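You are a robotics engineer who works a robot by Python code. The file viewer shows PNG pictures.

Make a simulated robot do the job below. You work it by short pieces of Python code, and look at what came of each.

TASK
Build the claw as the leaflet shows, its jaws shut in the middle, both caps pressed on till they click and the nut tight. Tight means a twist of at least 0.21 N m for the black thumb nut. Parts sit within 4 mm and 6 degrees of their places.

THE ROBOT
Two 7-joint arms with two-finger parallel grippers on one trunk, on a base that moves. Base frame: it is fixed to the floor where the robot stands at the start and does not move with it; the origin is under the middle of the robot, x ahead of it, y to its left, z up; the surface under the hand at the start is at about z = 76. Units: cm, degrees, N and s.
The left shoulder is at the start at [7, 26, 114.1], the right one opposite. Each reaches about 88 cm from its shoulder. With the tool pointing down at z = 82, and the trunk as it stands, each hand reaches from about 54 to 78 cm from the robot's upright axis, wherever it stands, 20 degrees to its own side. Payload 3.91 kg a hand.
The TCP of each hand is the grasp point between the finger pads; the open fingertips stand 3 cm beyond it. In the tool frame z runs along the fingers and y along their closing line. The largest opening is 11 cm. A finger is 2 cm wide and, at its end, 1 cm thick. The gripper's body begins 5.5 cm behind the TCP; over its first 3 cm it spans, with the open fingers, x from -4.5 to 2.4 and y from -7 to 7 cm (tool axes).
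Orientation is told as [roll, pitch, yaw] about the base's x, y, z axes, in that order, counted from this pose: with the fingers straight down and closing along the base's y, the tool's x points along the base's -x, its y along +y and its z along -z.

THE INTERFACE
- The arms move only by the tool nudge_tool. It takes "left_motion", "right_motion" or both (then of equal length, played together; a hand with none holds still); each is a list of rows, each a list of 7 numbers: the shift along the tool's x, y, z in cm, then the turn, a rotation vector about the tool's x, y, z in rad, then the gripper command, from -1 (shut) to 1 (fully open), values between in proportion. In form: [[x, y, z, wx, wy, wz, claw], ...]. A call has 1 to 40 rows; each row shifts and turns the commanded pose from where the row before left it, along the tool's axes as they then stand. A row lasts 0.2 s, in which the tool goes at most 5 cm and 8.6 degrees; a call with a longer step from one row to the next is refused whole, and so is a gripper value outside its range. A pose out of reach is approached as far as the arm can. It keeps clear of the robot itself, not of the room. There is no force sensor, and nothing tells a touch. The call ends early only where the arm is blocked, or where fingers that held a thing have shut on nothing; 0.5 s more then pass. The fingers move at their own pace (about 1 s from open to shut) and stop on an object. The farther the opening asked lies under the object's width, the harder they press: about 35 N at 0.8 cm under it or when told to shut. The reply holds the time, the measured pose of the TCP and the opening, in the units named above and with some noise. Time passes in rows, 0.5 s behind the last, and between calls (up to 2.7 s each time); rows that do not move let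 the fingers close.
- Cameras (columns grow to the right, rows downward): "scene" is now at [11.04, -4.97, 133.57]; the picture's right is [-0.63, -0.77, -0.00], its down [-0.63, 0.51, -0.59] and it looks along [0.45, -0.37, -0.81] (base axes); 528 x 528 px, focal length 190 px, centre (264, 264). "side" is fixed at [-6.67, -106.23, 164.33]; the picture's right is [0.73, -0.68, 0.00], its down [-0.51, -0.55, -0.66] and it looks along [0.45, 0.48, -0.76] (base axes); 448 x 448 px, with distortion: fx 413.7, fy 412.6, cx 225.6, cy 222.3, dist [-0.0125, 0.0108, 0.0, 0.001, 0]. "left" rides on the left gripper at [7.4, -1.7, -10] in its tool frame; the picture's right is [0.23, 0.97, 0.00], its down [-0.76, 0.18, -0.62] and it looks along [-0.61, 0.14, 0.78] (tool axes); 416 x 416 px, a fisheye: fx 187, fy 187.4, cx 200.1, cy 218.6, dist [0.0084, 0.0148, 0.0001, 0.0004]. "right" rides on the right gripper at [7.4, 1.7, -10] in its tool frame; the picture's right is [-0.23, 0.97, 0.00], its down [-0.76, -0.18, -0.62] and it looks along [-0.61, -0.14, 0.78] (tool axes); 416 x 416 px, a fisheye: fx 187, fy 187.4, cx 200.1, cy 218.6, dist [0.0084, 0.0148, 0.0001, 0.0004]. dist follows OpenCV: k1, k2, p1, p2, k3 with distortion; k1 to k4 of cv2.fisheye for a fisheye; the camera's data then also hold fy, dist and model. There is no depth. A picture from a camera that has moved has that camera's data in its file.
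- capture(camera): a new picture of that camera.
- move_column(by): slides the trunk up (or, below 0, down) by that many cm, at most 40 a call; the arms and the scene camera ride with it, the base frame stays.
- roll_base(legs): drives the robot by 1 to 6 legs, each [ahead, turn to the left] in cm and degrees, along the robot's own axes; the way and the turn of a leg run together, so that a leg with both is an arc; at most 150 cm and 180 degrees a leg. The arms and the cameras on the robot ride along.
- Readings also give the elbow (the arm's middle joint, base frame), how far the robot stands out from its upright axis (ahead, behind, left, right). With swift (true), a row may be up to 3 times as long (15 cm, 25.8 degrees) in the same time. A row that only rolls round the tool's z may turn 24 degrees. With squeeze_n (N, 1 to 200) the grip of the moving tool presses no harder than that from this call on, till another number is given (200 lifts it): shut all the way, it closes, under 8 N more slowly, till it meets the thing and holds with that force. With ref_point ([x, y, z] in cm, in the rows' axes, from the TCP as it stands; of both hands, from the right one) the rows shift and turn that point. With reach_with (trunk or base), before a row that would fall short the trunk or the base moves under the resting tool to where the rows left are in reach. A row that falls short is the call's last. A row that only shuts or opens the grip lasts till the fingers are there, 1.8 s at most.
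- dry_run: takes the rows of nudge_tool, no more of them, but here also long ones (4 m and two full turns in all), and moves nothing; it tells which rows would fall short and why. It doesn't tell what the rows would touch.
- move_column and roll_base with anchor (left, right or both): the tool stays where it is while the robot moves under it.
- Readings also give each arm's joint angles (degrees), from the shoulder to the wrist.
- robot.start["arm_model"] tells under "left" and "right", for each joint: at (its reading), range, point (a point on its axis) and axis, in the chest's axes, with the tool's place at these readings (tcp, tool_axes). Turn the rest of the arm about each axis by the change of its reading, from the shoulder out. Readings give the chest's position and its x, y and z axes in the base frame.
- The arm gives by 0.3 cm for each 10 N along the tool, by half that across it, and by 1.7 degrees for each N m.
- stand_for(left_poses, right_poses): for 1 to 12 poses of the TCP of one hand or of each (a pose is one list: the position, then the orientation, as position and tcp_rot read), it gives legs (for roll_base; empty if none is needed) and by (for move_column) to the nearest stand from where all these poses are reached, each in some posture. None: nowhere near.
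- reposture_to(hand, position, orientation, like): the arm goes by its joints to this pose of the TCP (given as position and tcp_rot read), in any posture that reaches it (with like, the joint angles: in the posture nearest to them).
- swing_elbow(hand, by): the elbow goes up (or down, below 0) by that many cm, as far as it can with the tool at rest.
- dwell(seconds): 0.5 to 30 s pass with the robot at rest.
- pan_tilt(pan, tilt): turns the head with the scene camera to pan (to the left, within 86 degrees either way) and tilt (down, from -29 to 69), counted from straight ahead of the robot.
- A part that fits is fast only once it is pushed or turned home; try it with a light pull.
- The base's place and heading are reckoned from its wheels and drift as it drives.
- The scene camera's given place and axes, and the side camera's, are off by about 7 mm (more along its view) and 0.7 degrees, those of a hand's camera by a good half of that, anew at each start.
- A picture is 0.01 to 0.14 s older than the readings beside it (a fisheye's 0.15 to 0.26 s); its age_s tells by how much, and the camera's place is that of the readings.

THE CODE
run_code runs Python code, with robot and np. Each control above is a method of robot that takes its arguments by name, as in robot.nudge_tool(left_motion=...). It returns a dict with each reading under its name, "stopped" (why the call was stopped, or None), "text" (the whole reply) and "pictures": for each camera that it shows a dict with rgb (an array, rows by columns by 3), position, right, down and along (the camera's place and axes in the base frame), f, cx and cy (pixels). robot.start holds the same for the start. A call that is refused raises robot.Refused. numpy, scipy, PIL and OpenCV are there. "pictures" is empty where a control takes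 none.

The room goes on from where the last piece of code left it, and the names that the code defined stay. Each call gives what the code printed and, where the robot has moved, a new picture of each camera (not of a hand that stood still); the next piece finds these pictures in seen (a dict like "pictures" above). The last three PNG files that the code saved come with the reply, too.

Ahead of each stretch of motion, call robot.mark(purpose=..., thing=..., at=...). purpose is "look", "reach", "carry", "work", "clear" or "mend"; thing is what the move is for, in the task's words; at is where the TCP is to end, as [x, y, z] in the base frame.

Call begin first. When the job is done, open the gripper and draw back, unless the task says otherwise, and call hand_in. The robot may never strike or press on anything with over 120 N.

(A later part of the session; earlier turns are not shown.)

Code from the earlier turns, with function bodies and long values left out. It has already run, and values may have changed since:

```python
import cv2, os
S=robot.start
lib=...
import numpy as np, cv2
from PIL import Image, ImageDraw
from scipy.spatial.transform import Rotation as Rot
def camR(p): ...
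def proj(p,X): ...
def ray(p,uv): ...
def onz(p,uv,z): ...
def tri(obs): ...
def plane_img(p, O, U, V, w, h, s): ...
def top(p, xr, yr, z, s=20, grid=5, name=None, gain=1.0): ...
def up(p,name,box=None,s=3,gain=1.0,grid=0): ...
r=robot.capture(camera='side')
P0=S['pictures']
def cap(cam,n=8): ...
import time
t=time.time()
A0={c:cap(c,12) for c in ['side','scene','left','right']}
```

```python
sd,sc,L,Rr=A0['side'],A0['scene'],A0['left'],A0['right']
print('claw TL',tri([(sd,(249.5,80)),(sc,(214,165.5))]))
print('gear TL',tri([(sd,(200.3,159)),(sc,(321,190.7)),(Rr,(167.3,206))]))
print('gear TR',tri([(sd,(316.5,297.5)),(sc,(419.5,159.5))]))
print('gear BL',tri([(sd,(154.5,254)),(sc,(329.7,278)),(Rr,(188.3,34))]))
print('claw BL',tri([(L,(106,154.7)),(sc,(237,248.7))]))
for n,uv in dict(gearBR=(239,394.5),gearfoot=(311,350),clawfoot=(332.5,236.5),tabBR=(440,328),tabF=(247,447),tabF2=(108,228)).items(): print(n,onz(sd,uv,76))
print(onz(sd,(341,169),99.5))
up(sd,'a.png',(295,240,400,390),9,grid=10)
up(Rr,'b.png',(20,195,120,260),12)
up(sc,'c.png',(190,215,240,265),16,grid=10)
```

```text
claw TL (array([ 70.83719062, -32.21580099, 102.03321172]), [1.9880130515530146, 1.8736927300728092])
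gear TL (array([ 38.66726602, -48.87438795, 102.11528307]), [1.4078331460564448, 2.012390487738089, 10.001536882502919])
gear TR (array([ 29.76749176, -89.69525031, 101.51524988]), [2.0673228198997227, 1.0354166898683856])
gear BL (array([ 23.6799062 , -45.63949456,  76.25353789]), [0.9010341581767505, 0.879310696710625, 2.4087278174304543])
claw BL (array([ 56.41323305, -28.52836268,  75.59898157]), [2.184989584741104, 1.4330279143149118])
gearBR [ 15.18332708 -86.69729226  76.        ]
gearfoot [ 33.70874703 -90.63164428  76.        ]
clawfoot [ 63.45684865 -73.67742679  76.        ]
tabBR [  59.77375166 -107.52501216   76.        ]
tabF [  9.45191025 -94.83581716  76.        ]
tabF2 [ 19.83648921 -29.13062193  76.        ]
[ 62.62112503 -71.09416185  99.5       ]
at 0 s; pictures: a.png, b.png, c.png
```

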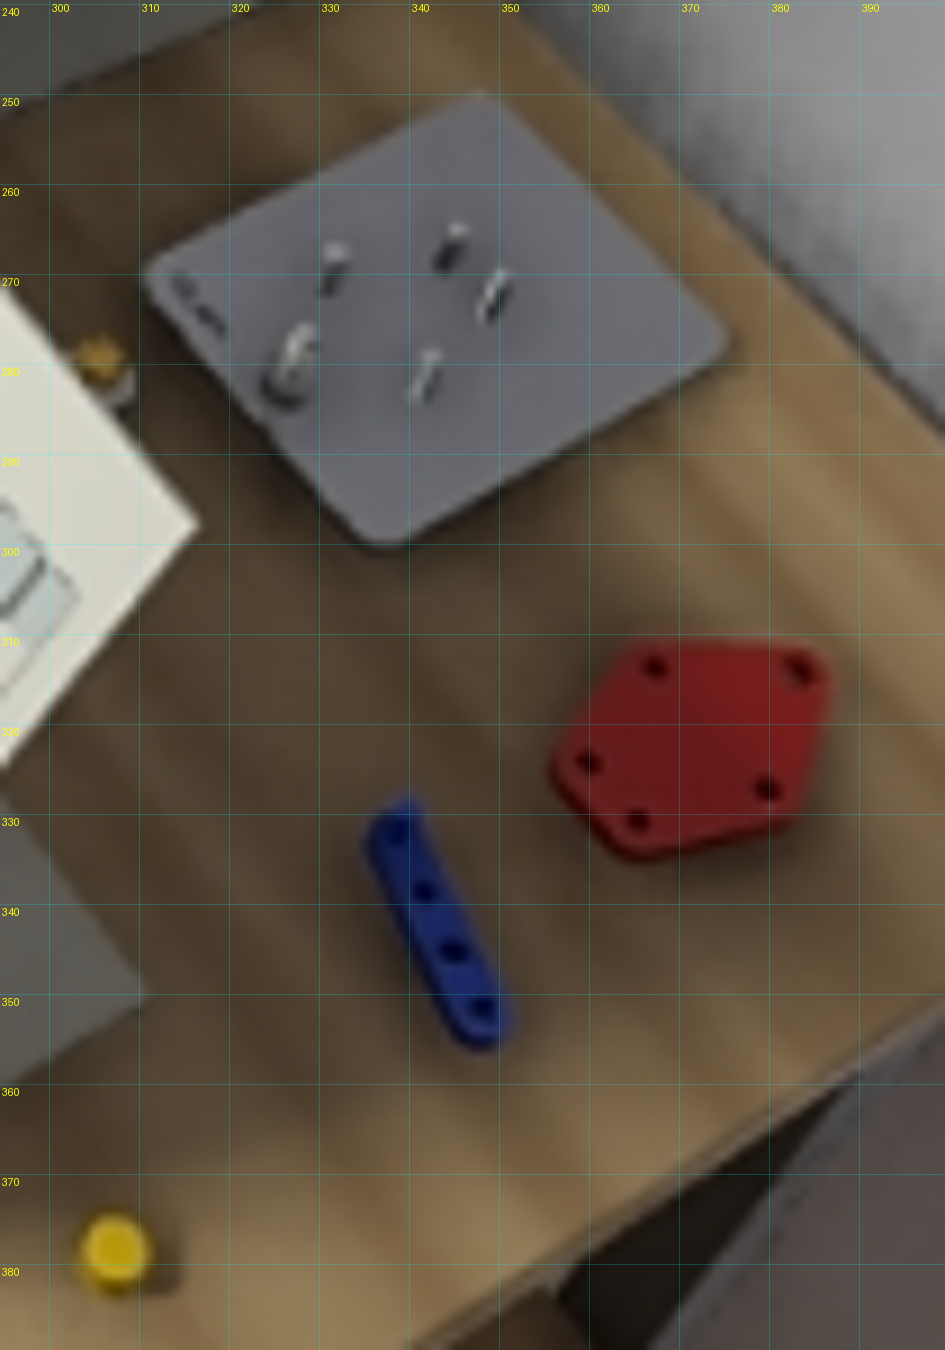

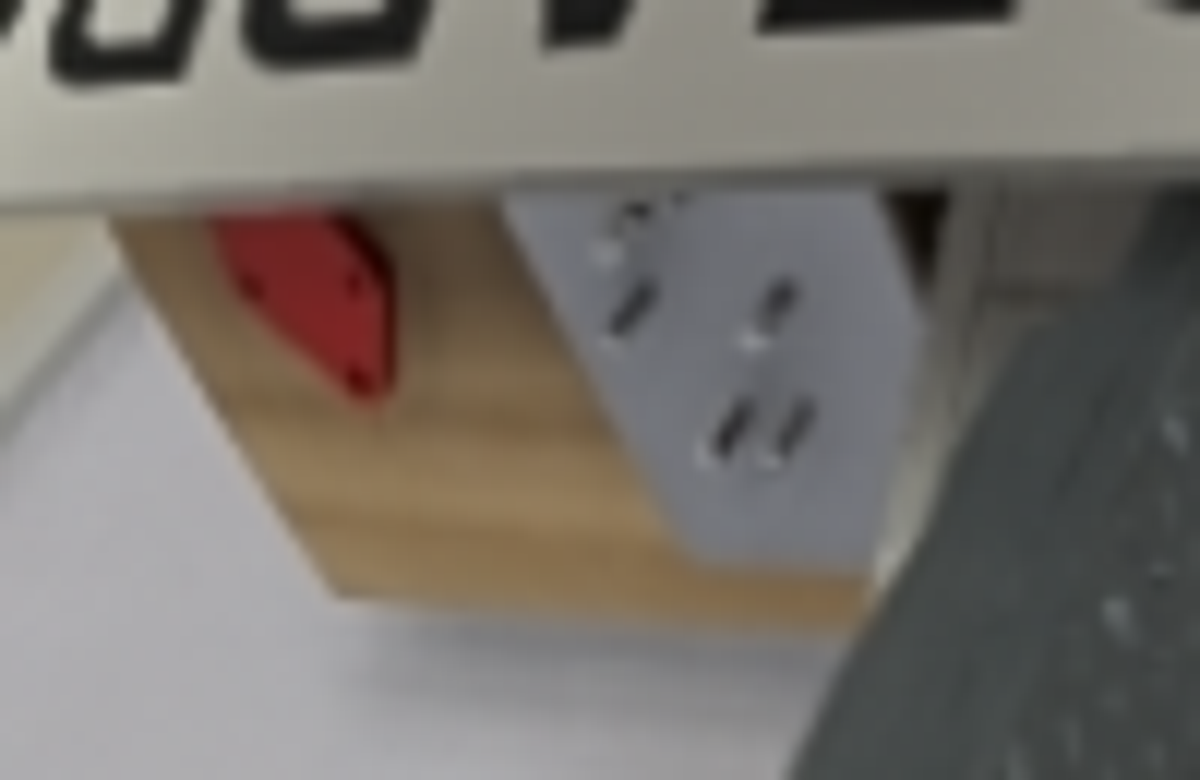

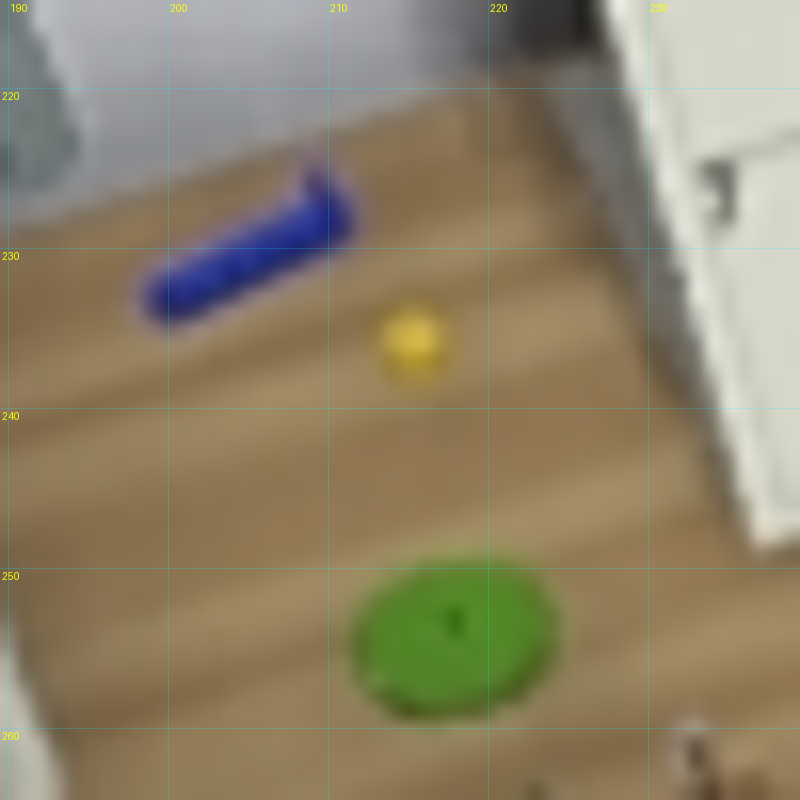

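```python
lib2=r'''
AM=robot.start['arm_model']
R0=np.diag([-1.,1,-1])
def rpyR(rpy): return Rot.from_euler('xyz',rpy,degrees=True).as_matrix()@R0
def Rrpy(R): return Rot.from_matrix(R@R0.T).as_euler('xyz',degrees=True)
def rotm(ax,a):
    K=np.array([[0,-ax[2],ax[1]],[ax[2],0,-ax[0]],[-ax[1],ax[0],0]])
    return np.eye(3)+np.sin(a)*K+(1-np.cos(a))*K@K
def fk(h,q):
    m=AM[h]; R=np.eye(3); t=np.zeros(3); pts=[]; axs=[]
    for i in range(7):
        p=np.array(m['point'][i]); ax=np.array(m['axis'][i]); ax=ax/np.linalg.norm(ax)
        pts.append(R@p+t); axs.append(R@ax)
        Ri=rotm(ax,np.radians(q[i]-m['at'][i]))
        t=t+R@(p-Ri@p); R=R@Ri
    return R@np.array(m['tcp'])+t, R@np.array(m['tool_axes']).T, np.array(pts), np.array(axs)
def ik(h,p,Rt,q0,it=60,margin=4):
    rg=np.array(AM[h]['range']); q=np.array(q0,float)
    for i in range(it):
        x,R,pts,axs=fk(h,q)
        e=np.r_[p-x,30*Rot.from_matrix(Rt@R.T).as_rotvec()]
        n=np.linalg.norm(e)
        if n<0.02: break
        if n>8: e=e*8/n
        J=np.r_[np.cross(axs,x-pts).T,30*axs.T]
        dq=J.T@np.linalg.solve(J@J.T+4*np.eye(6),e)
        lock=((q<=rg[:,0]+margin+1e-6)&(dq<0))|((q>=rg[:,1]-margin-1e-6)&(dq>0))
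        if lock.any():
            J[:,lock]=0; dq=J.T@np.linalg.solve(J@J.T+4*np.eye(6),e)
        q=np.clip(q+np.degrees(dq),rg[:,0]+margin,rg[:,1]-margin)
    return q,n,pts
def Rz(a): 
    a=np.radians(a); return np.array([[np.cos(a),-np.sin(a),0],[np.sin(a),np.cos(a),0],[0,0,1]])
'''
open('lib2.py','w').write(lib2); exec(lib2)
np.set_printoptions(precision=2,suppress=True,linewidth=160)
for h in ['left','right']:
    x,R,pts,axs=fk(h,np.zeros(7)); print(h,x,R,pts,axs,sep='\n')
print('leg',onz(sd,(106,234),0),onz(sd,(348,420),0))
print('wall',onz(sd,(0,248),0),onz(sd,(95,226),0),onz(sd,(360,420),0),onz(sd,(385,447),0))
poses=[[35,-4.5,79.5,0,0,0],[57.5,6.5,79.5,0,0,0],[73.5,-23,79.5,0,0,90],[40.5,-94.5,79.5,0,0,0],[55,-5,79.5,0,0,0],[36,-36.5,79.5,0,0,0],[28,-94,79.5,0,0,0],[49.5,-96,79.5,0,0,0],[22.3,-38.5,79.5,0,0,0],[60,-85,80,0,0,0]]
for k in ['left_poses','right_poses']:
    r=robot.stand_for(**{k:poses}); print(r['text'])
r=robot.dry_run(left_motion=[[-10,0,0,0,0,0,1]]); print(r)
```

```text
left
[  6.97  26.02 -87.81]
[[-1.  0. -0.]
 [ 0.  1. -0.]
 [ 0. -0. -1.]]
[[  6.98  18.81   0.  ]
 [  6.98  26.05  -0.  ]
 [  6.98  26.05 -11.36]
 [ 10.09  26.03 -37.85]
 [  6.98  26.03 -61.05]
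 [  6.98  26.02 -68.81]
 [  6.98  26.02 -74.31]]
[[ 0. -1.  0.]
 [ 1.  0.  0.]
 [-0.  0.  1.]
 [-0. -1.  0.]
 [ 1. -0. -0.]
 [-0. -1.  0.]
 [ 0.  0.  1.]]
right
[  6.97 -25.99 -87.78]
[[-1. -0. -0.]
 [-0.  1. -0.]
 [ 0. -0. -1.]]
[[  6.98 -18.75   0.01]
 [  6.98 -25.98   0.02]
 [  6.98 -25.98 -11.33]
 [ 10.08 -25.98 -37.82]
 [  6.98 -25.99 -61.03]
 [  6.98 -25.99 -68.78]
 [  6.98 -26.   -74.28]]
[[ 0. -1.  0.]
 [-1. -0. -0.]
 [ 0. -0. -1.]
 [-0. -1.  0.]
 [-1.  0.  0.]
 [-0. -1.  0.]
 [-0. -0. -1.]]
leg [39.69 34.42  0.  ] [  57.29 -104.1     0.  ]
wall [-4.33 62.76  0.  ] [38.38 43.02  0.  ] [  60.57 -107.14    0.  ] [  59.55 -118.56    0.  ]
legs: None
by: None
legs: None
by: None
{'stopped': None, 'text': "left hand would fall short: row 1 (row 1: the arm would meet the robot's body; short by 4.1 cm and 0.0 degrees; the last pose is in reach with the trunk moved by 5.0 cm; with reach_with the robot looks for a place from which the rows are in reach)", 'left hand would fall short': "row 1 (row 1: the arm would meet the robot's body; short by 4.1 cm and 0.0 degrees; the last pose is in reach with the trunk moved by 5.0 cm; with reach_with the robot looks for a place from which the rows are in reach)", 'pictures': {}}
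at 0 s; pictures: scene, side
```

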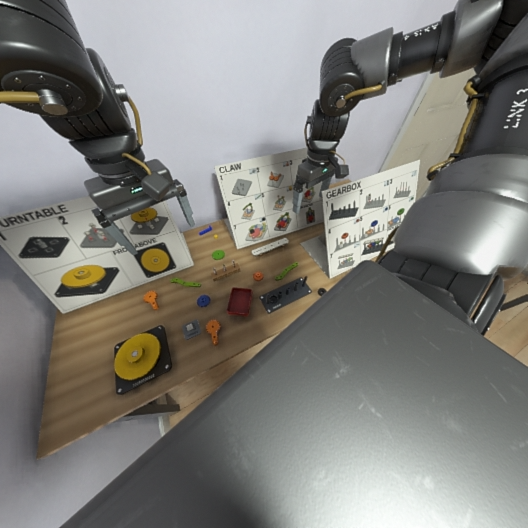

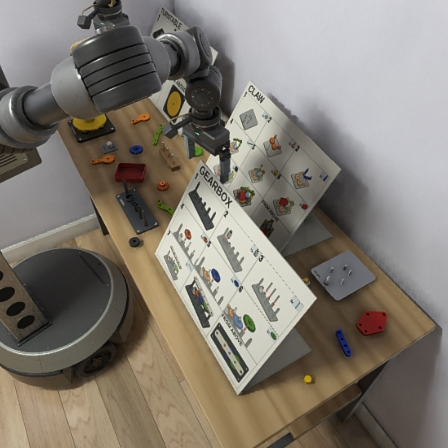

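```python
up(sd,'a.png',(250,300,448,448),7,gain=1.6,grid=10)
up(sd,'b.png',(130,20,250,195),7,gain=1.6,grid=10)
up(sd,'c.png',(0,100,170,400),4,gain=1.3,grid=10)
```

```text
at 0 s; pictures: a.png, b.png, c.png
```

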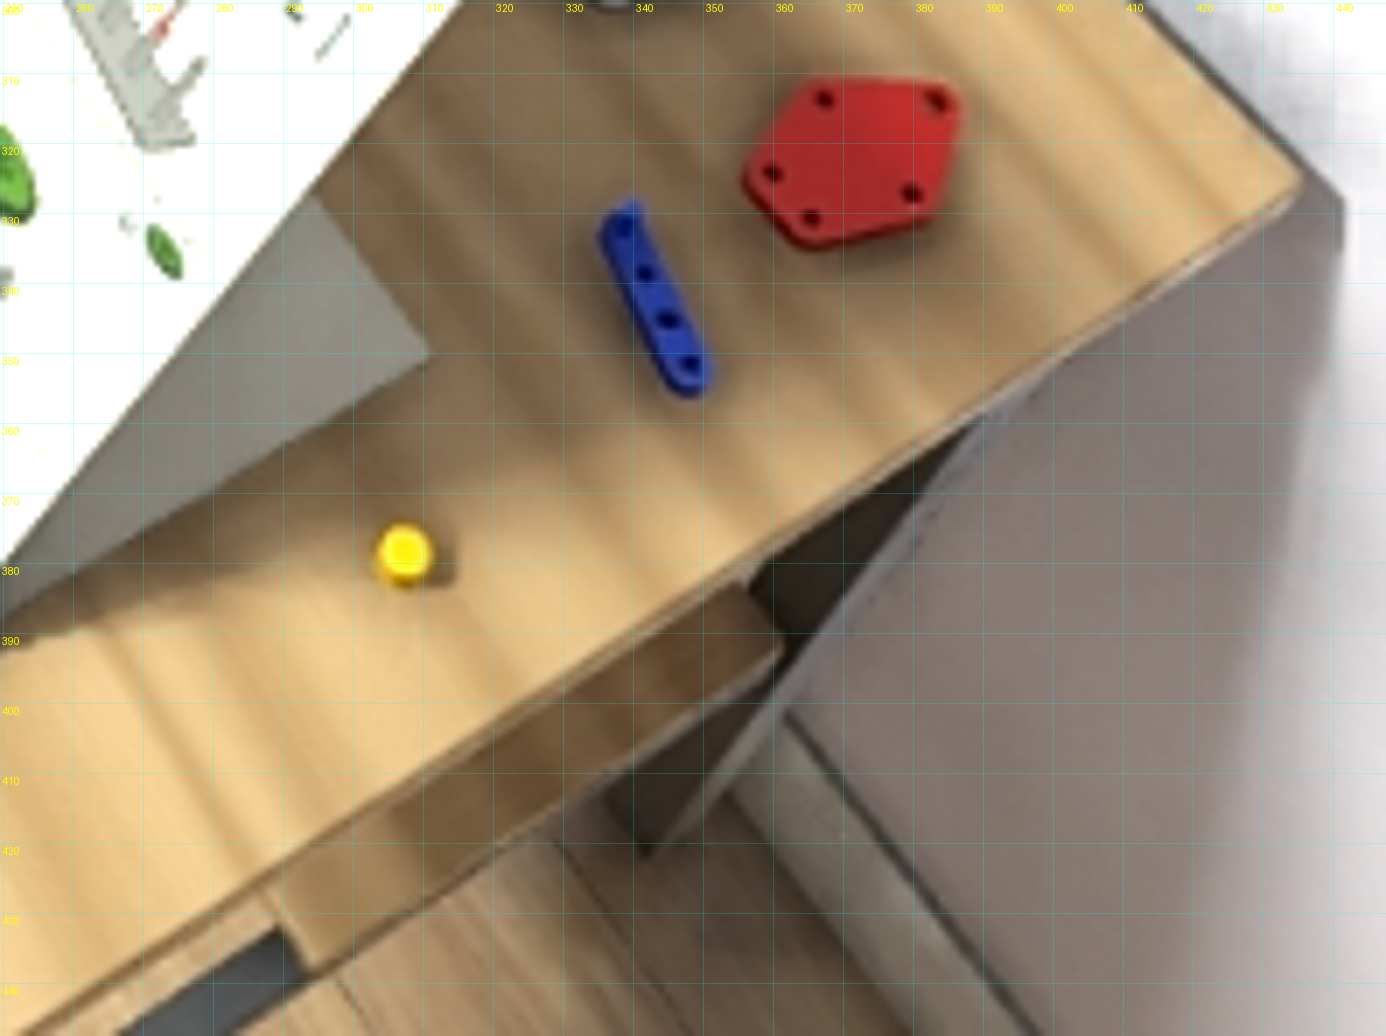

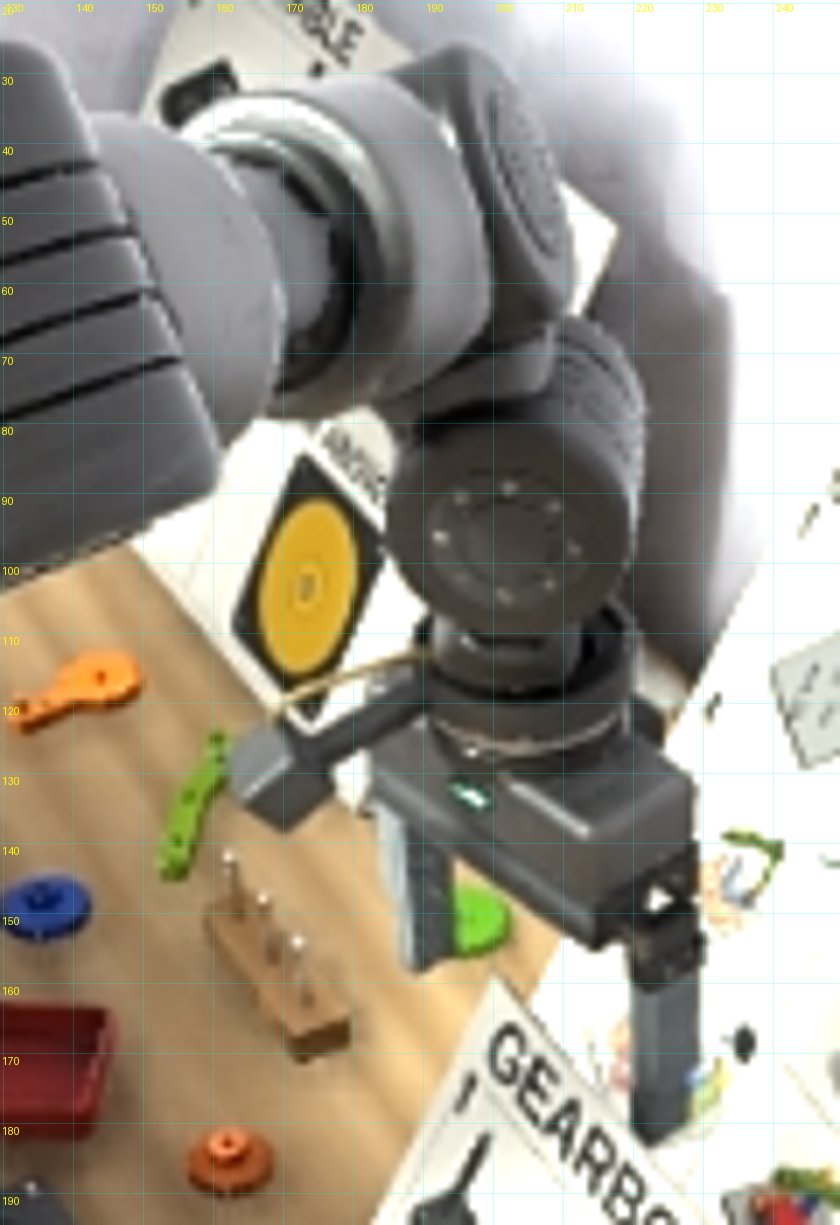

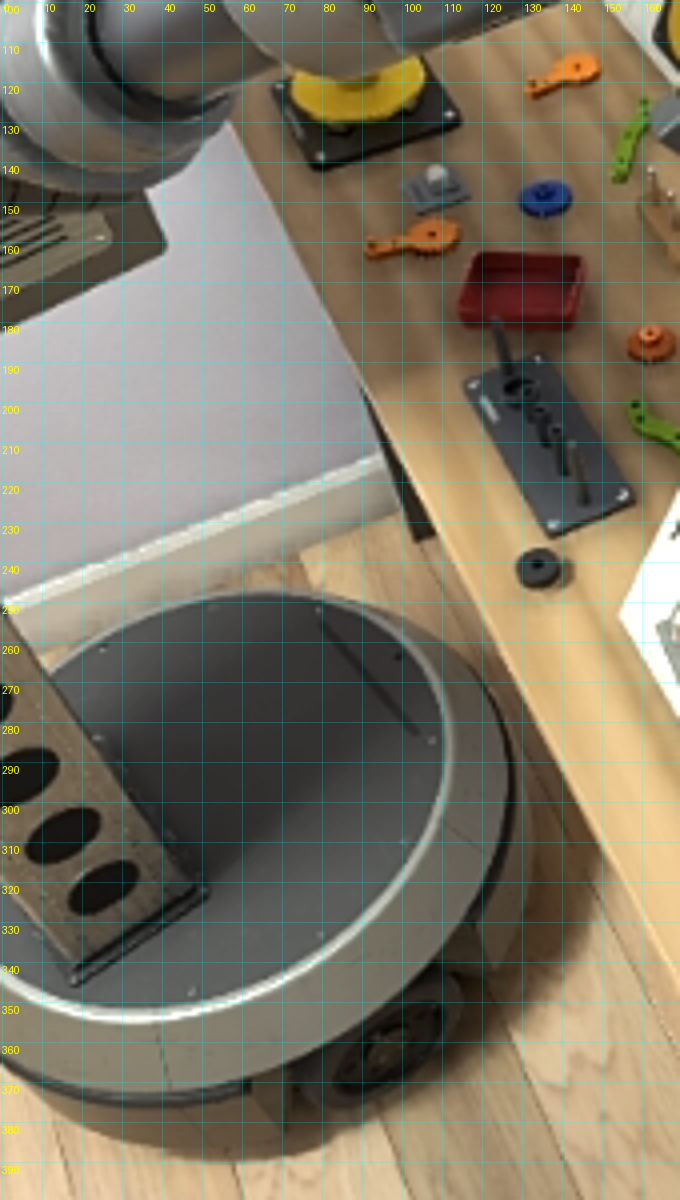

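```python
a=onz(sd,(435,325),76); b=onz(sd,(349,241),76); print(a,b,np.degrees(np.arctan2(*(b-a)[:2])))
a=onz(sd,(57,130),76); b=onz(sd,(169,345),76); print(a,b,np.degrees(np.arctan2(*(b-a)[:2])))
TA=-11.5
def uv_(X): return (np.asarray(X,float)@Rz(TA))
def xy_(U): return (np.asarray(U,float)@Rz(TA).T)
for n,px,z in [('tabcorner',(435,325),76),('tabback',(349,241),76),('front',(169,345),76),('front',(57,130),76),('bb',(353,412.5),0),('bb',(381,447),0),('bbtop',(362,401),8),('bbtop',(398,447),8),('leg',(342,421.5),0),('leftwall',(74,237),0),('leftwall',(10,261),0),('leg',(103,235),0),('clawTR',(341,169),101.3),('clawTL',(249.5,80),101.3),('clawfoot',(332.5,236.5),76),('gearTL',(200.3,159),101.3),('gearTR',(316.5,297.5),101.3),('gearfoot',(311,350),76),('gearBR',(239,394.5),76),('gearBL',(154.5,254),76),
  ('pl',(309,269),76.5),('pl',(348,248.5),76.5),('pl',(377,278),76.5),('pl',(336.5,302),76.5),('stud',(326.3,283),76.5),('gp',(330.7,271.7),76.5),('gp',(340.8,283.5),76.5),('lp',(343.8,269),76.5),('lp',(348.5,274.5),76.5),('motor',(305.5,279.3),80),('cap2',(307.3,378.3),77.2),('cover',(370,321),76.6),('link2',(343,342),76.6)]:
    print(n,onz(sd,px,z),uv_(onz(sd,px,z)))
for n,X in dict(g1=(35,-4.5,76),g2=(57.5,6.5,76),l1=(73.5,-23,76),j1=(55,-5,76),j2=(36,-36.5,76),c1=(67,-24.5,76),nut=(22.3,-38.5,76),ttBR=(60.3,-11.3,76),clBL=(56.4,-28.5,76)).items(): print(n,uv_(X))
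```

```text
[  59.62 -106.35   76.  ] [ 65.48 -77.71  76.  ] 11.562762445211295
[31.15 22.12 76.  ] [ 11.18 -68.19  76.  ] -167.52543765365363
tabcorner [  59.62 -106.35   76.  ] [ 79.63 -92.33  76.  ]
tabback [ 65.48 -77.71  76.  ] [ 79.66 -63.09  76.  ]
front [ 11.18 -68.19  76.  ] [ 24.55 -64.59  76.  ]
front [31.15 22.12 76.  ] [26.12 27.89 76.  ]
bb [  60.85 -103.78    0.  ] [ 80.32 -89.57   0.  ]
bb [  58.5  -117.59    0.  ] [  80.77 -103.56    0.  ]
bbtop [  63.26 -103.76    8.  ] [ 82.67 -89.06   8.  ]
bbtop [  59.57 -120.96    8.  ] [  82.49 -106.66    8.  ]
leg [  55.23 -102.9     0.  ] [ 74.64 -89.83   0.  ]
leftwall [26.57 43.85  0.  ] [17.29 48.27  0.  ]
leftwall [-4.05 51.62  0.  ] [-14.26  49.77   0.  ]
leg [38.2 34.9  0. ] [30.47 41.81  0.  ]
clawTR [ 60.7  -72.07 101.3 ] [ 73.85 -58.52 101.3 ]
clawTL [ 72.6  -30.72 101.3 ] [ 77.27 -15.63 101.3 ]
clawfoot [ 63.46 -73.68  76.  ] [ 76.87 -59.55  76.  ]
gearTL [ 39.48 -47.69 101.3 ] [ 48.2  -38.86 101.3 ]
gearTR [ 30.31 -89.59 101.3 ] [ 47.56 -81.75 101.3 ]
gearfoot [ 33.71 -90.63  76.  ] [ 51.1  -82.09  76.  ]
gearBR [ 15.18 -86.7   76.  ] [ 32.16 -81.93  76.  ]
gearBL [ 24.   -45.32  76.  ] [ 32.56 -39.62  76.  ]
pl [ 50.02 -76.41  76.5 ] [ 64.25 -64.91  76.5 ]
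pl [ 62.78 -79.22  76.5 ] [ 77.31 -65.12  76.5 ]
pl [ 60.46 -89.82  76.5 ] [ 77.15 -75.97  76.5 ]
pl [ 47.42 -87.11  76.5 ] [ 63.83 -75.91  76.5 ]
stud [ 49.91 -82.07  76.5 ] [ 65.27 -70.47  76.5 ]
gp [ 53.43 -80.71  76.5 ] [ 68.45 -68.44  76.5 ]
gp [ 52.44 -84.62  76.5 ] [ 68.26 -72.46  76.5 ]
lp [ 56.56 -82.47  76.5 ] [ 71.87 -69.54  76.5 ]
lp [ 56.06 -84.31  76.5 ] [ 71.74 -71.44  76.5 ]
motor [ 44.81 -78.96  80.  ] [ 59.65 -68.44  80.  ]
cap2 [ 27.74 -94.32  77.2 ] [ 45.98 -86.9   77.2 ]
cover [ 49.01 -95.53  76.6 ] [ 67.07 -83.84  76.6 ]
link2 [ 40.17 -94.41  76.6 ] [ 58.19 -84.51  76.6 ]
g1 [35.19  2.57 76.  ]
g2 [55.05 17.83 76.  ]
l1 [76.61 -7.88 76.  ]
j1 [54.89  6.07 76.  ]
j2 [ 42.55 -28.59  76.  ]
c1 [ 70.54 -10.65  76.  ]
nut [ 29.53 -33.28  76.  ]
ttBR [61.34  0.95 76.  ]
clBL [ 60.95 -16.68  76.  ]
at 0 s; pictures: none, as the robot has not moved
```

```python
lib3=r'''
TA=-11.5
def uv_(X): return (np.asarray(X,float)@Rz(TA))
def xy_(U): return (np.asarray(U,float)@Rz(TA).T)
RG=np.array(AM['left']['range'])
def Rx_(a): return rotm([1,0,0],a)
def Ry_(a): return rotm([0,1,0],a)
def Rz_(a): return rotm([0,0,1],a)
def ik_all(h,p,Rt,step=4):
    """analytic IK over q7 (chest frame). returns list of (q, elbow, j5, j6)"""
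    M=np.diag([1,-1.,1]) if h=='right' else np.eye(3)
    p=M@p; Rt=M@Rt@M
    sh=np.array([6.98,26.03,0]); W=p-19.0*Rt[:,2]; Rh=Rt@R0.T
    a=np.hypot(37.85,3.11); b=np.hypot(23.2,3.11); off=np.arctan2(3.11,37.85)+np.arctan2(3.11,23.2)
    out=[]
    for q7 in np.arange(-170,171,step):
        R6=Rh@Rz_(-np.radians(q7))
        s=R6.T@(sh-W)
        q6s=np.radians(np.arange(-115,115.1,1.0))
        # frame5 = R6*Ry(+q6); s in frame5 rel j5
        sx=np.cos(q6s)*s[0]-np.sin(q6s)*s[2]; sz=np.sin(q6s)*s[0]+np.cos(q6s)*s[2]-7.76
        d=np.sqrt(sx**2+sz**2+s[1]**2)
        c=(d*d-a*a-b*b)/(2*a*b)
        with np.errstate(invalid='ignore'):
            q4=np.arccos(c)+off
        ex=3.11+(-3.11*np.cos(q4)+37.85*np.sin(q4)); ez=23.2+(3.11*np.sin(q4)+37.85*np.cos(q4))
        f=sx-ex
        for i in np.where(f[:-1]*f[1:]<0)[0]:
            t=f[i]/(f[i]-f[i+1]); l=lambda v:v[i]+t*(v[i+1]-v[i])
            Q6,Q4,SZ,EZ=l(q6s),l(q4),l(sz),l(ez)
            Q5=np.arctan2(s[1]*np.sign(EZ),SZ*np.sign(EZ))
            R3=R6@Ry_(Q6)@Rx_(-Q5)@Ry_(Q4)
            e=Rot.from_matrix(R3).as_euler('YXZ',degrees=True)
            for e1,e2,e3 in [e,(e[0]+180,180-e[1],e[2]+180)]:
                q=np.array([-e1,e2,e3,np.degrees(Q4),np.degrees(Q5),np.degrees(Q6),q7]); q=(q+180)%360-180
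                if np.all(q>=RG[:,0]) and np.all(q<=RG[:,1]):
                    el=sh+R3@np.array([3.11,0,-37.85]); j5=W+R6@Ry_(Q6)@np.array([0,0,7.76])
                    out.append((q,M@el,M@j5,M@W))
    return out
def marg(q): return np.min(np.minimum(q-RG[:,0],RG[:,1]-q))
'''
open('lib3.py','w').write(lib3); exec(lib3)
import warnings; warnings.filterwarnings('ignore')
for h in ['left','right']:
    o=ik_all(h,np.array(AM[h]['tcp']),R0,1)
    k=min(o,key=lambda s:np.abs(s[0]-AM[h]['at']).max()); print(len(o),k[0],AM[h]['at'],k[1])
T=dict(G1=(31.9,3.2,169.5),G2=(51.7,17.1,191.5),GL=(71.3,-66.7,30),GR=(71.2,-74.2,-30),L1=(76.8,-9,-80),L2=(58.2,-84.5,68),LL=(74,-68.3,30),LR=(74,-72.7,-30),J1=(53.5,4.5,53),J2=(43,-30.5,98),JL=(75,-66.5,-16),JR=(75,-74.5,16),C1=(70.5,-10.7,0),C2=(46,-86.9,-90),CV=(67,-84,190),CVp=(68.5,-70.5,0),N=(29.5,-33.3,0))
def study(h,u0,v0,hd,zc,T=T,z=79.3,verbose=True):
    res={}
    for n,(u,v,ps) in T.items():
        p=Rz(-hd)@np.array([u-u0,v-v0,z-zc]); Rt=Rz(ps-hd)@R0
        o=[s for s in ik_all(h,p,Rt) if s[1][2]+zc>112]
        if o:
            k=max(o,key=lambda s:marg(s[0])); res[n]=marg(k[0])
            if verbose: print(n,len(o),'m%.0f'%marg(k[0]),k[0].round(),'elbow',(Rz(hd)@k[1]+[u0,v0,zc]).round(),'q7s',sorted(set(int(s[0][6]) for s in o))[::3])
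        else:
            res[n]=-1
            if verbose: print(n,'none')
    return res
t=time.time(); study('left',8,-40,-65,126); print(time.time()-t)
```

```text
34 [ 139.25  -11.6  -117.36   88.73  -50.59   48.73 -164.  ] [139.18, -11.64, -117.29, 88.61, -50.79, 48.75, -164.13] [31.9  15.71 26.74]
22 [-24.41 125.28  19.08 116.47 -66.36  23.89 135.  ] [-23.73, 126.37, 17.02, 116.51, -64.43, 24.22, 135.18] [ 19.04 -56.34  19.45]
G1 5 m22 [110. 125. 104. 100.  62. -16. -78.] elbow [ 52.  -3. 117.] q7s [-86, -74]
G2 17 m25 [108. 122. 109.  53.  56.  12. -14.] elbow [ 53.  -3. 118.] q7s [-34, -22, -10, 2]
GL 14 m26 [  78.   50. -113.   77.  -56.   -1. -146.] elbow [ 70. -47. 119.] q7s [-158, -146, -134, -78, -66]
GR 19 m22 [  77.   38. -111.   59.  -59.    5.  150.] elbow [ 66. -54. 118.] q7s [-134, -122, -110, 134, 146, 158, 170]
L1 27 m45 [  -3.   95. -102.   79.   15.   16.   78.] elbow [ 69. -19. 127.] q7s [18, 30, 42, 54, 66, 78, 90, 114]
L2 20 m27 [  80.   18. -120.   56.  -57.   10.  -94.] elbow [ 58. -64. 118.] q7s [-114, -102, -90, -78, -10, 2, 14]
LL 16 m24 [ 79.   2. 118.  66.  60.   1. -66.] elbow [ 54. -67. 118.] q7s [-166, -154, -142, -78, -66, -54]
LR 20 m26 [  77.   39. -112.   56.  -58.    8.  146.] elbow [ 67. -53. 118.] q7s [-138, -126, -114, -102, 138, 150, 162]
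J1 8 m14 [ -37.   77. -113.   88.   61.   -9. -158.] elbow [ 64. -13. 118.] q7s [-170, -158]
J2 14 m3 [ -25.   76.  -63.  141.   -4.  -64. -110.] elbow [ 66. -17. 115.] q7s [-130, -118, -106, -94]
JL 16 m23 [  81.    5.  124.   69.   56.    3. -118.] elbow [ 55. -66. 119.] q7s [-134, -122, -110, 146, 158, 170]
JR 21 m23 [ 78.   6. 120.  45.  61.  10. -66.] elbow [ 56. -65. 117.] q7s [-170, -158, -86, -74, -62, -50, 162]
C1 20 m22 [  27.  100. -125.   94.    8.    5.  150.] elbow [ 67. -16. 129.] q7s [106, 118, 130, 142, 154, 166]
C2 9 m25 [  80.    8. -118.   62.  -59.    4.  122.] elbow [ 53. -68. 118.] q7s [106, 118, 130]
CV 20 m25 [  76.   16. -121.   32.  -59.   21.   10.] elbow [ 57. -64. 116.] q7s [-6, 6, 18, 30, 110, 122, 134]
CVp 11 m17 [ 83.  -6. 124.  76.  54.   1. -98.] elbow [ 49. -70. 120.] q7s [-170, -158, -102, -90]
N none
0.21225881576538086
at 0 s; pictures: none, as the robot has not moved
```

```python
lib4=r'''
# obstacles in table frame: rectangles (BL,BR,TL)
LEAF={'gear':np.array([[32.5,-39.7,76],[32.15,-82,76],[47.9,-39.6,101.6]]),
      'claw':np.array([[61,-16.7,76],[58.8,-58.9,76],[76.4,-17.0,101.6]]),
      'turn':np.array([[61.3,43.2,76],[61.3,0.9,76],[76.6,43.2,101.6]])}
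WALL=[82.0]
def drect(P,r):
    a=r[1]-r[0]; b=r[2]-r[0]; Q=P-r[0]
    s=np.clip(Q@a/(a@a),0,1); t=np.clip(Q@b/(b@b),0,1)
    return np.linalg.norm(Q-s[:,None]*a-t[:,None]*b,axis=1)
def boxpts(x,y,z,d=1.2):
    g=np.meshgrid(*[np.linspace(a,b,max(2,int((b-a)/d)+1)) for a,b in (x,y,z)],indexing='ij')
    P=np.stack(g,-1); m=np.zeros(P.shape[:3],bool); m[[0,-1]]=1; m[:,[0,-1]]=1; m[:,:,[0,-1]]=1
    return P[m]
def handpts(h,w=3):
    cy=1.7 if h=='right' else -1.7
    return np.r_[boxpts((-4.5,2.4),(-5.8,5.8),(-11,-5.5)),boxpts((6.2,10),(cy-1.6,cy+1.6),(-13,-9.2)),boxpts((-1,1),(w/2,w/2+1.2),(-5.5,3)),boxpts((-1,1),(-w/2-1.2,-w/2),(-5.5,3))]
HP={h:handpts(h) for h in ['left','right']}
def dobs(P):
    d={k:drect(P,r) for k,r in LEAF.items()}; d['wall']=WALL[0]-P[:,0]; d['lwall']=49-P[:,1]
    return d
def armspheres(h,q):
    x,R,pts,axs=fk(h,q); C=[];r=[]
    for t in np.linspace(0,1,7): C.append(pts[1]+t*(pts[3]-pts[1])); r.append(7 if t in(0,1) else 5.8)
    for t in np.linspace(0.2,1,6): C.append(pts[3]+t*(pts[4]-pts[3])); r.append(5.5 if t<.4 else 4.6)
    for s in(-1,1): C.append(pts[4]+s*2*axs[4]); r.append(4.2); C.append(pts[5]+s*1.8*axs[5]); r.append(4.0)
    C.append(pts[6]); r.append(3.6)
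    return np.array(C),np.array(r),x,R
def clear(h,q,Rc,pc,hand=True):
    C,r,x,R=armspheres(h,q); d=dobs(C@Rc.T+pc)
    a=min(((v-r).min(),k) for k,v in d.items())
    if not hand: return a
    d=dobs((HP[h]@R.T+x)@Rc.T+pc)
    return a,min((v.min(),k) for k,v in d.items())
'''
open('lib4.py','w').write(lib4); exec(lib4)
def study(h,u0,v0,hd,zc,T=T,z=79.3,verbose=True):
    res={}; Rc=Rz(hd); pc=np.array([u0,v0,zc])
    for n,(u,v,ps) in T.items():
        p=Rc.T@(np.array([u,v,z])-pc); Rt=Rz(ps-hd)@R0
        o=[s for s in ik_all(h,p,Rt,5) if s[0][2]<60 and s[1][2]+zc>108]
        sc_=[min(marg(s[0]),5*clear(h,s[0],Rc,pc,False)[0]+5) for s in o]
        if o:
            i=int(np.argmax(sc_)); k=o[i]; res[n]=sc_[i]
            if verbose: a,b=clear(h,k[0],Rc,pc); print(n,len(o),'m%.0f'%marg(k[0]),k[0].round(),'elbow',(Rc@k[1]+pc).round(),'arm %.1f %s hand %.1f %s'%(a+b))
        else:
            res[n]=-20
            if verbose: print(n,'none')
    return res
print(list(T))
for u0 in [6,13]:
  for hd in [30,45,60,75]:
    for vs in [-26,-34,-42]:
        v0=vs-27*np.sin(np.radians(hd-75))
        r=study('right',u0,v0,hd,122,verbose=False); print(u0,hd,round(v0),np.array(list(r.values())).round().astype(int))
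```

```text
['G1', 'G2', 'GL', 'GR', 'L1', 'L2', 'LL', 'LR', 'J1', 'J2', 'JL', 'JR', 'C1', 'C2', 'CV', 'CVp', 'N']
6 30 -7 [  9  19   8 -20   9 -20   4 -20  22   3  -2 -20  12   6 -20  23 -20]
6 30 -15 [  9   6  17  29   9  29  14  16  22   3  12   7  10   6 -20  33 -20]
6 30 -23 [  6 -20  20  30   8  32  17  16  16   7  11  12  12   8  37  28 -20]
6 45 -13 [  7  21  18  24   6 -20  14  16  15 -20   2 -20   5 -20 -20  27 -20]
6 45 -20 [ 14  20  19  22  10  20  19  17  17 -20  12  12   2   6  26  37 -20]
6 45 -28 [ 13 -20  18  26  10  25  20  17  22   2  14  15   5   3  51  37 -20]
6 60 -19 [  8  22  17  13   4 -20  17  13  12 -20  15  12   2 -20 -20  19 -20]
6 60 -27 [ 16  24  21  18   8  12  23  16  12 -20  13  12   2   2   4  18 -20]
6 60 -35 [ 22 -20  19  19  11  24  22  17  18 -20  14  17   3   3  29  27 -20]
6 75 -26 [ 20  24  12 -20   3 -20  14 -20   7 -20  12 -20   6 -20 -20   7 -20]
6 75 -34 [ 20  24  14  13   6   6  17  17  12 -20  12  12   2   2  15   9 -20]
6 75 -42 [ 21   1  15  12  11  13  21  13  17 -20  13  12   3   4  14  10 -20]
13 30 -7 [-20  17  17  30   4  20  16  16  12 -20  12  13   2   4 -20  33 -20]
13 30 -15 [  1   7  21  30   8  26  16  16  12 -20  11  12   2   6  42  39 -20]
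13 30 -23 [-20 -20  19  31  11  34  17  17  14 -20  12  12   6   8  51  38 -20]
13 45 -13 [ 11  24  18  13  -1   1  21  14   2 -20  12  18   2  -4 -20  27 -20]
13 45 -20 [ 11  17  20  20   3  24  20  17   7 -20  14  15   7   4  32  37 -20]
13 45 -28 [  7 -20  18  23   9  30  20  17  14 -20  14  15   8   5  41  37 -20]
13 60 -19 [ 18  23  15  16  -5 -20  23  18 -20 -20  11   3  -2   0  12  12 -20]
13 60 -27 [ 17  26  16  14  -1  12  21  16   2 -20  14  11   2   2  13  15 -20]
13 60 -35 [ 15  11  18  16   6  20  19  17  12 -20  14  17   7   5  21  25 -20]
13 75 -26 [  7  25  11   6   1 -20  13   8 -20 -20   7  10   1 -20 -20   2 -20]
13 75 -34 [ 19  24   4  12  -6   5   8  14   2 -20   8   7  -6   2   6  11 -20]
13 75 -42 [ 24  20   9   5   6   6  11  10  12 -20  12   9   6   2  12   4 -20]
at 0 s; pictures: none, as the robot has not moved
```

```python
def leaf_img(p,s=25,key='claw'):
    r=xy_(LEAF[key]); a=r[1]-r[0]; b=r[0]-r[2]
    return plane_img(p,r[2],a/np.linalg.norm(a),b/np.linalg.norm(b),np.linalg.norm(a),np.linalg.norm(b),s)
ims=[leaf_img(p,18) for p in (sd,sc,Rr,L)]
g=lambda a:(255*(a/255.)**0.7).astype(np.uint8)
Image.fromarray(g(np.vstack([np.hstack(ims[:2]),np.hstack(ims[2:])]))).save('a.png')
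top(L,(27,63),(-12,12),76.6,36,2,'b.png',gain=1.4)
top(Rr,(18,40),(-46,-28),76.6,50,2,'c.png',gain=1.4)
```

```text
at 0 s; pictures: a.png, b.png, c.png
```

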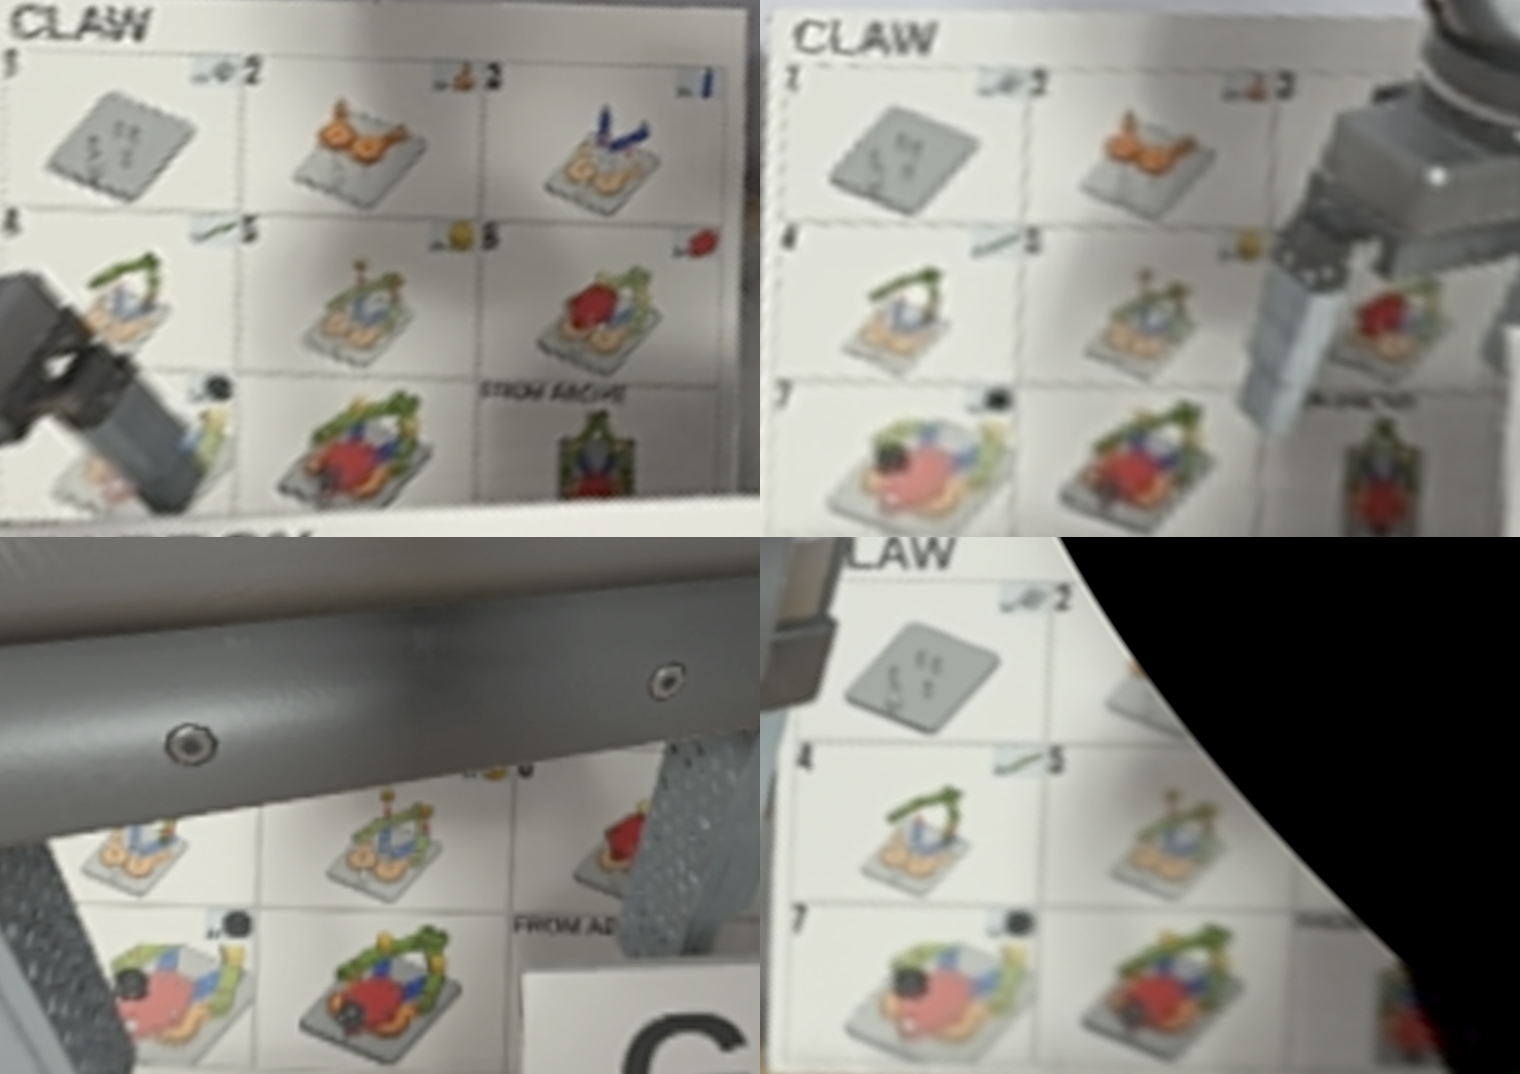

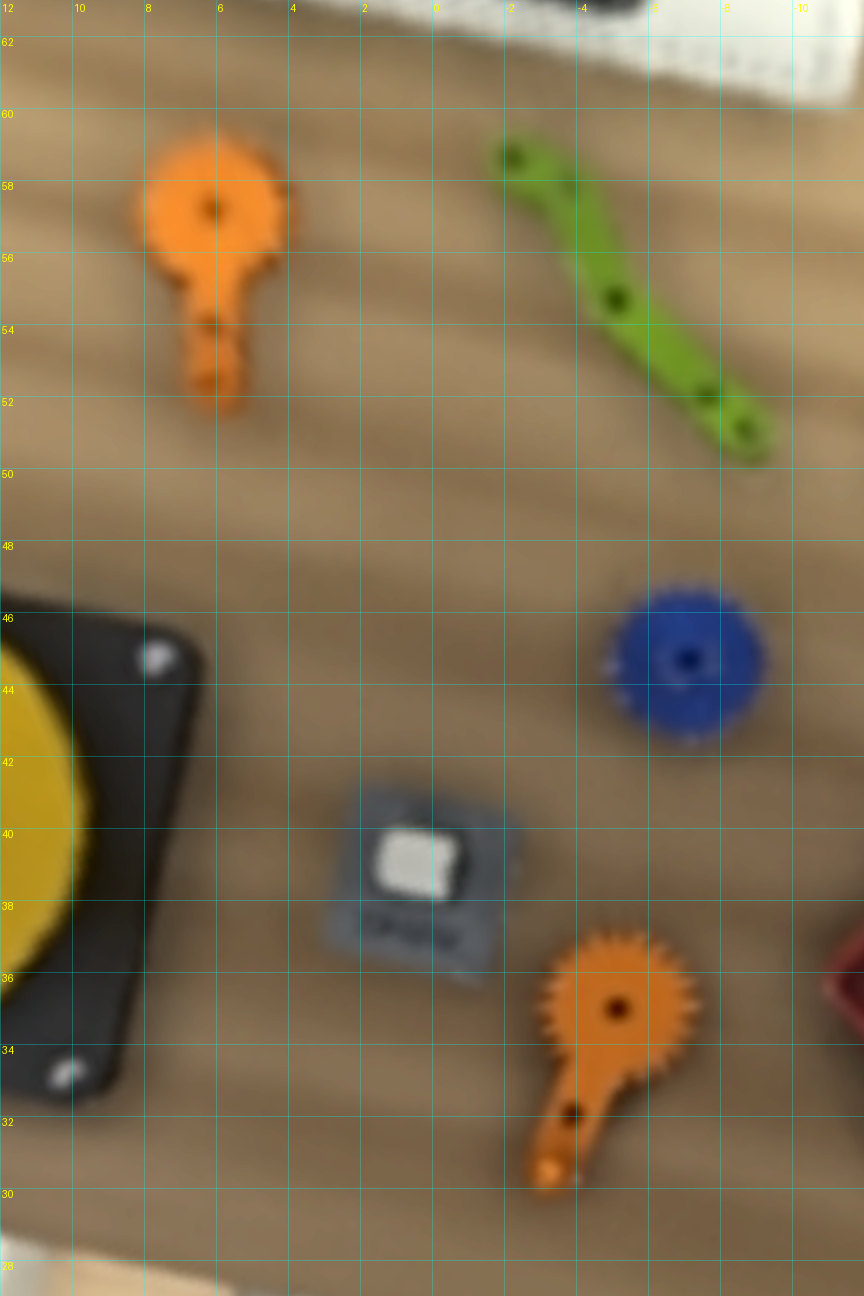

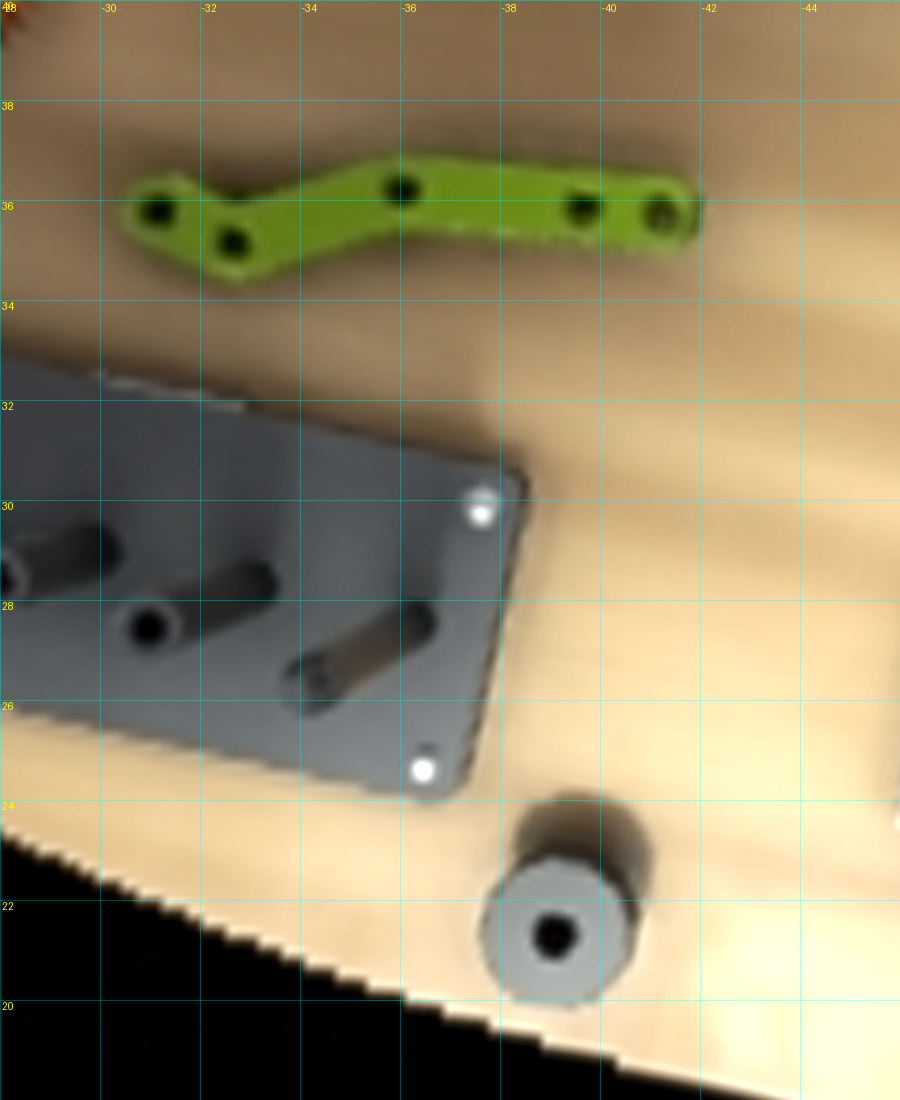

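```python
lib5=r'''
from scipy.spatial.transform import Slerp
from scipy.interpolate import PchipInterpolator
def gcmd(w): return float(np.clip(w/11*2-1,-1,1))
def Rpose(psi,pitch=0,roll=0):
    # table-frame yaw psi; pitch>0: fingers point ahead (away from camera side); roll>0: fingers point to the hand's left
    return Rz(psi+TA)@Ry_(-np.radians(pitch))@Rx_(np.radians(roll))@R0
def pose_of(p,R):
    e=Rot.from_matrix(Rz(-TA)@R@R0.T).as_euler('ZYX',degrees=True)
    return np.r_[uv_(p),e[0],-e[1],e[2]]
def path(way,vmax=4.0,wmax=7.5,ease=True,nmin=1):
    """way: list of [u,v,z,psi,pitch,roll,w]; smooth path through them -> list of poses (excl. the first)"""
    W=np.array(way,float)
    d=np.maximum(np.linalg.norm(np.diff(W[:,:3],axis=0),axis=1)/vmax,np.linalg.norm(np.diff(W[:,3:6],axis=0),axis=1)/wmax)+1e-3
    s=np.r_[0,np.cumsum(d)]; f=PchipInterpolator(s,W,axis=0)
    ss=np.linspace(0,s[-1],2000); Q=f(ss)
    c=np.r_[0,np.cumsum(np.maximum(np.linalg.norm(np.diff(Q[:,:3],axis=0),axis=1)/vmax,np.linalg.norm(np.diff(Q[:,3:6],axis=0),axis=1)/wmax)+1e-9)]
    if ease:
        sp=np.minimum(1,np.sqrt(0.04+np.minimum(c,c[-1]-c)/1.0)); c=np.r_[0,np.cumsum(np.diff(c)/(0.5*(sp[1:]+sp[:-1])))]
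    n=max(nmin,int(np.ceil(c[-1]-1e-3)))
    return f(np.interp(np.linspace(0,c[-1],n+1),c,ss))[1:]
def rows_of(start,poses):
    p=xy_(start[:3]); R=Rpose(*start[3:6]); rows=[]
    for q in poses:
        p2=xy_(q[:3]); R2=Rpose(*q[3:6])
        rows.append([float(x) for x in np.r_[R.T@(p2-p),Rot.from_matrix(R.T@R2).as_rotvec()]]+[gcmd(q[6])]); p,R=p2,R2
    return rows
'''
open('lib5.py','w').write(lib5); exec(lib5)
CMD={h:np.r_[pose_of(np.array(AM[h]['tcp'])+S['chest position'],R0),11] for h in ['left','right']}
print(CMD)
def emu(way,u0,v0,hd,zc):
    # express poses for the stand as poses from the present stand
    out=[]
    for w in way:
        w=np.array(w,float); p=Rz(-hd)@(w[:3]-[u0,v0,zc]); w[:3]=Rz(11.5)@p+[0,0,114.17]; w[3]+=11.5-hd; out.append(w)
    return out
def dry(h,way,**k):
    ps=path([CMD[h]]+list(way),vmax=k.get('v',12),wmax=k.get('w',22),ease=False)
    r=robot.dry_run(**{h+'_motion':rows_of(CMD[h],ps)}); return len(ps),r['text']
st=(6,-20,45,122)
w1=[[45,-5,105,130,0,0,3],[32,3.2,90,169.5,0,0,3],[31.9,3.2,79.3,169.5,0,0,3]]
w2=w1+[[33,2,95,160,0,0,3],[50,-25,108,100,0,0,3],[64,-60,108,40,0,0,3],[70,-68,100,25,0,0,3],[71.3,-67,80,23,0,0,3]]
print(dry('right',emu(w1,*st)))
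print(dry('right',emu(w2,*st)))
w3=[[55,0,107,130,0,0,3],[51.7,17.1,90,191.5,0,0,3],[51.7,17.1,79.3,191.5,0,0,3]]
w4=w3+[[51,15,95,180,0,0,3],[55,-25,108,90,0,0,3],[64,-62,108,0,0,0,3],[70,-74,100,-23,0,0,3],[71.3,-74,80,-23,0,0,3]]
print(dry('right',emu(w3,*st)))
print(dry('right',emu(w4,*st)))
```

```text
{'left': array([ 45.69,   2.42, 109.41,  11.5 ,  -0.  ,   0.  ,  11.  ]), 'right': array([ 49.82, -39.06, 100.28,  11.5 ,  -0.  ,   0.  ,  11.  ])}
(7, 'right hand would fall short: row 4, 5, 6, 7 (row 4: joint 1, 2 at its end (1 is at the shoulder); short by 3.8 cm and 9.0 degrees; another posture of the arm reaches the last pose; with reach_with the robot looks for a place from which the rows are in reach)')
(18, 'right hand would fall short: row 4, 5, 6, 7, 8, 9, 10, 11, 12, 13, 14, 15, 16, 17, 18 (row 4: joint 1, 2 at its end (1 is at the shoulder); short by 2.9 cm and 7.0 degrees; another posture of the arm reaches the last pose; with reach_with the robot looks for a place from which the rows are in reach)')
(8, 'right hand would fall short: row 4, 5, 6, 7, 8 (row 4: joint 1, 2, 5 at its end (1 is at the shoulder); short by 2.3 cm and 7.0 degrees; another posture of the arm reaches the last pose; with reach_with the robot looks for a place from which the rows are in reach)')
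(21, 'right hand would fall short: row 4, 5, 6, 7, 8, 9, 10, 11, 12, 14, 15 (row 4: joint 1, 2, 5 at its end (1 is at the shoulder); short by 2.3 cm and 7.0 degrees; another posture of the arm reaches the last pose; with reach_with the robot looks for a place from which the rows are in reach)')
at 0 s; pictures: scene, side
```

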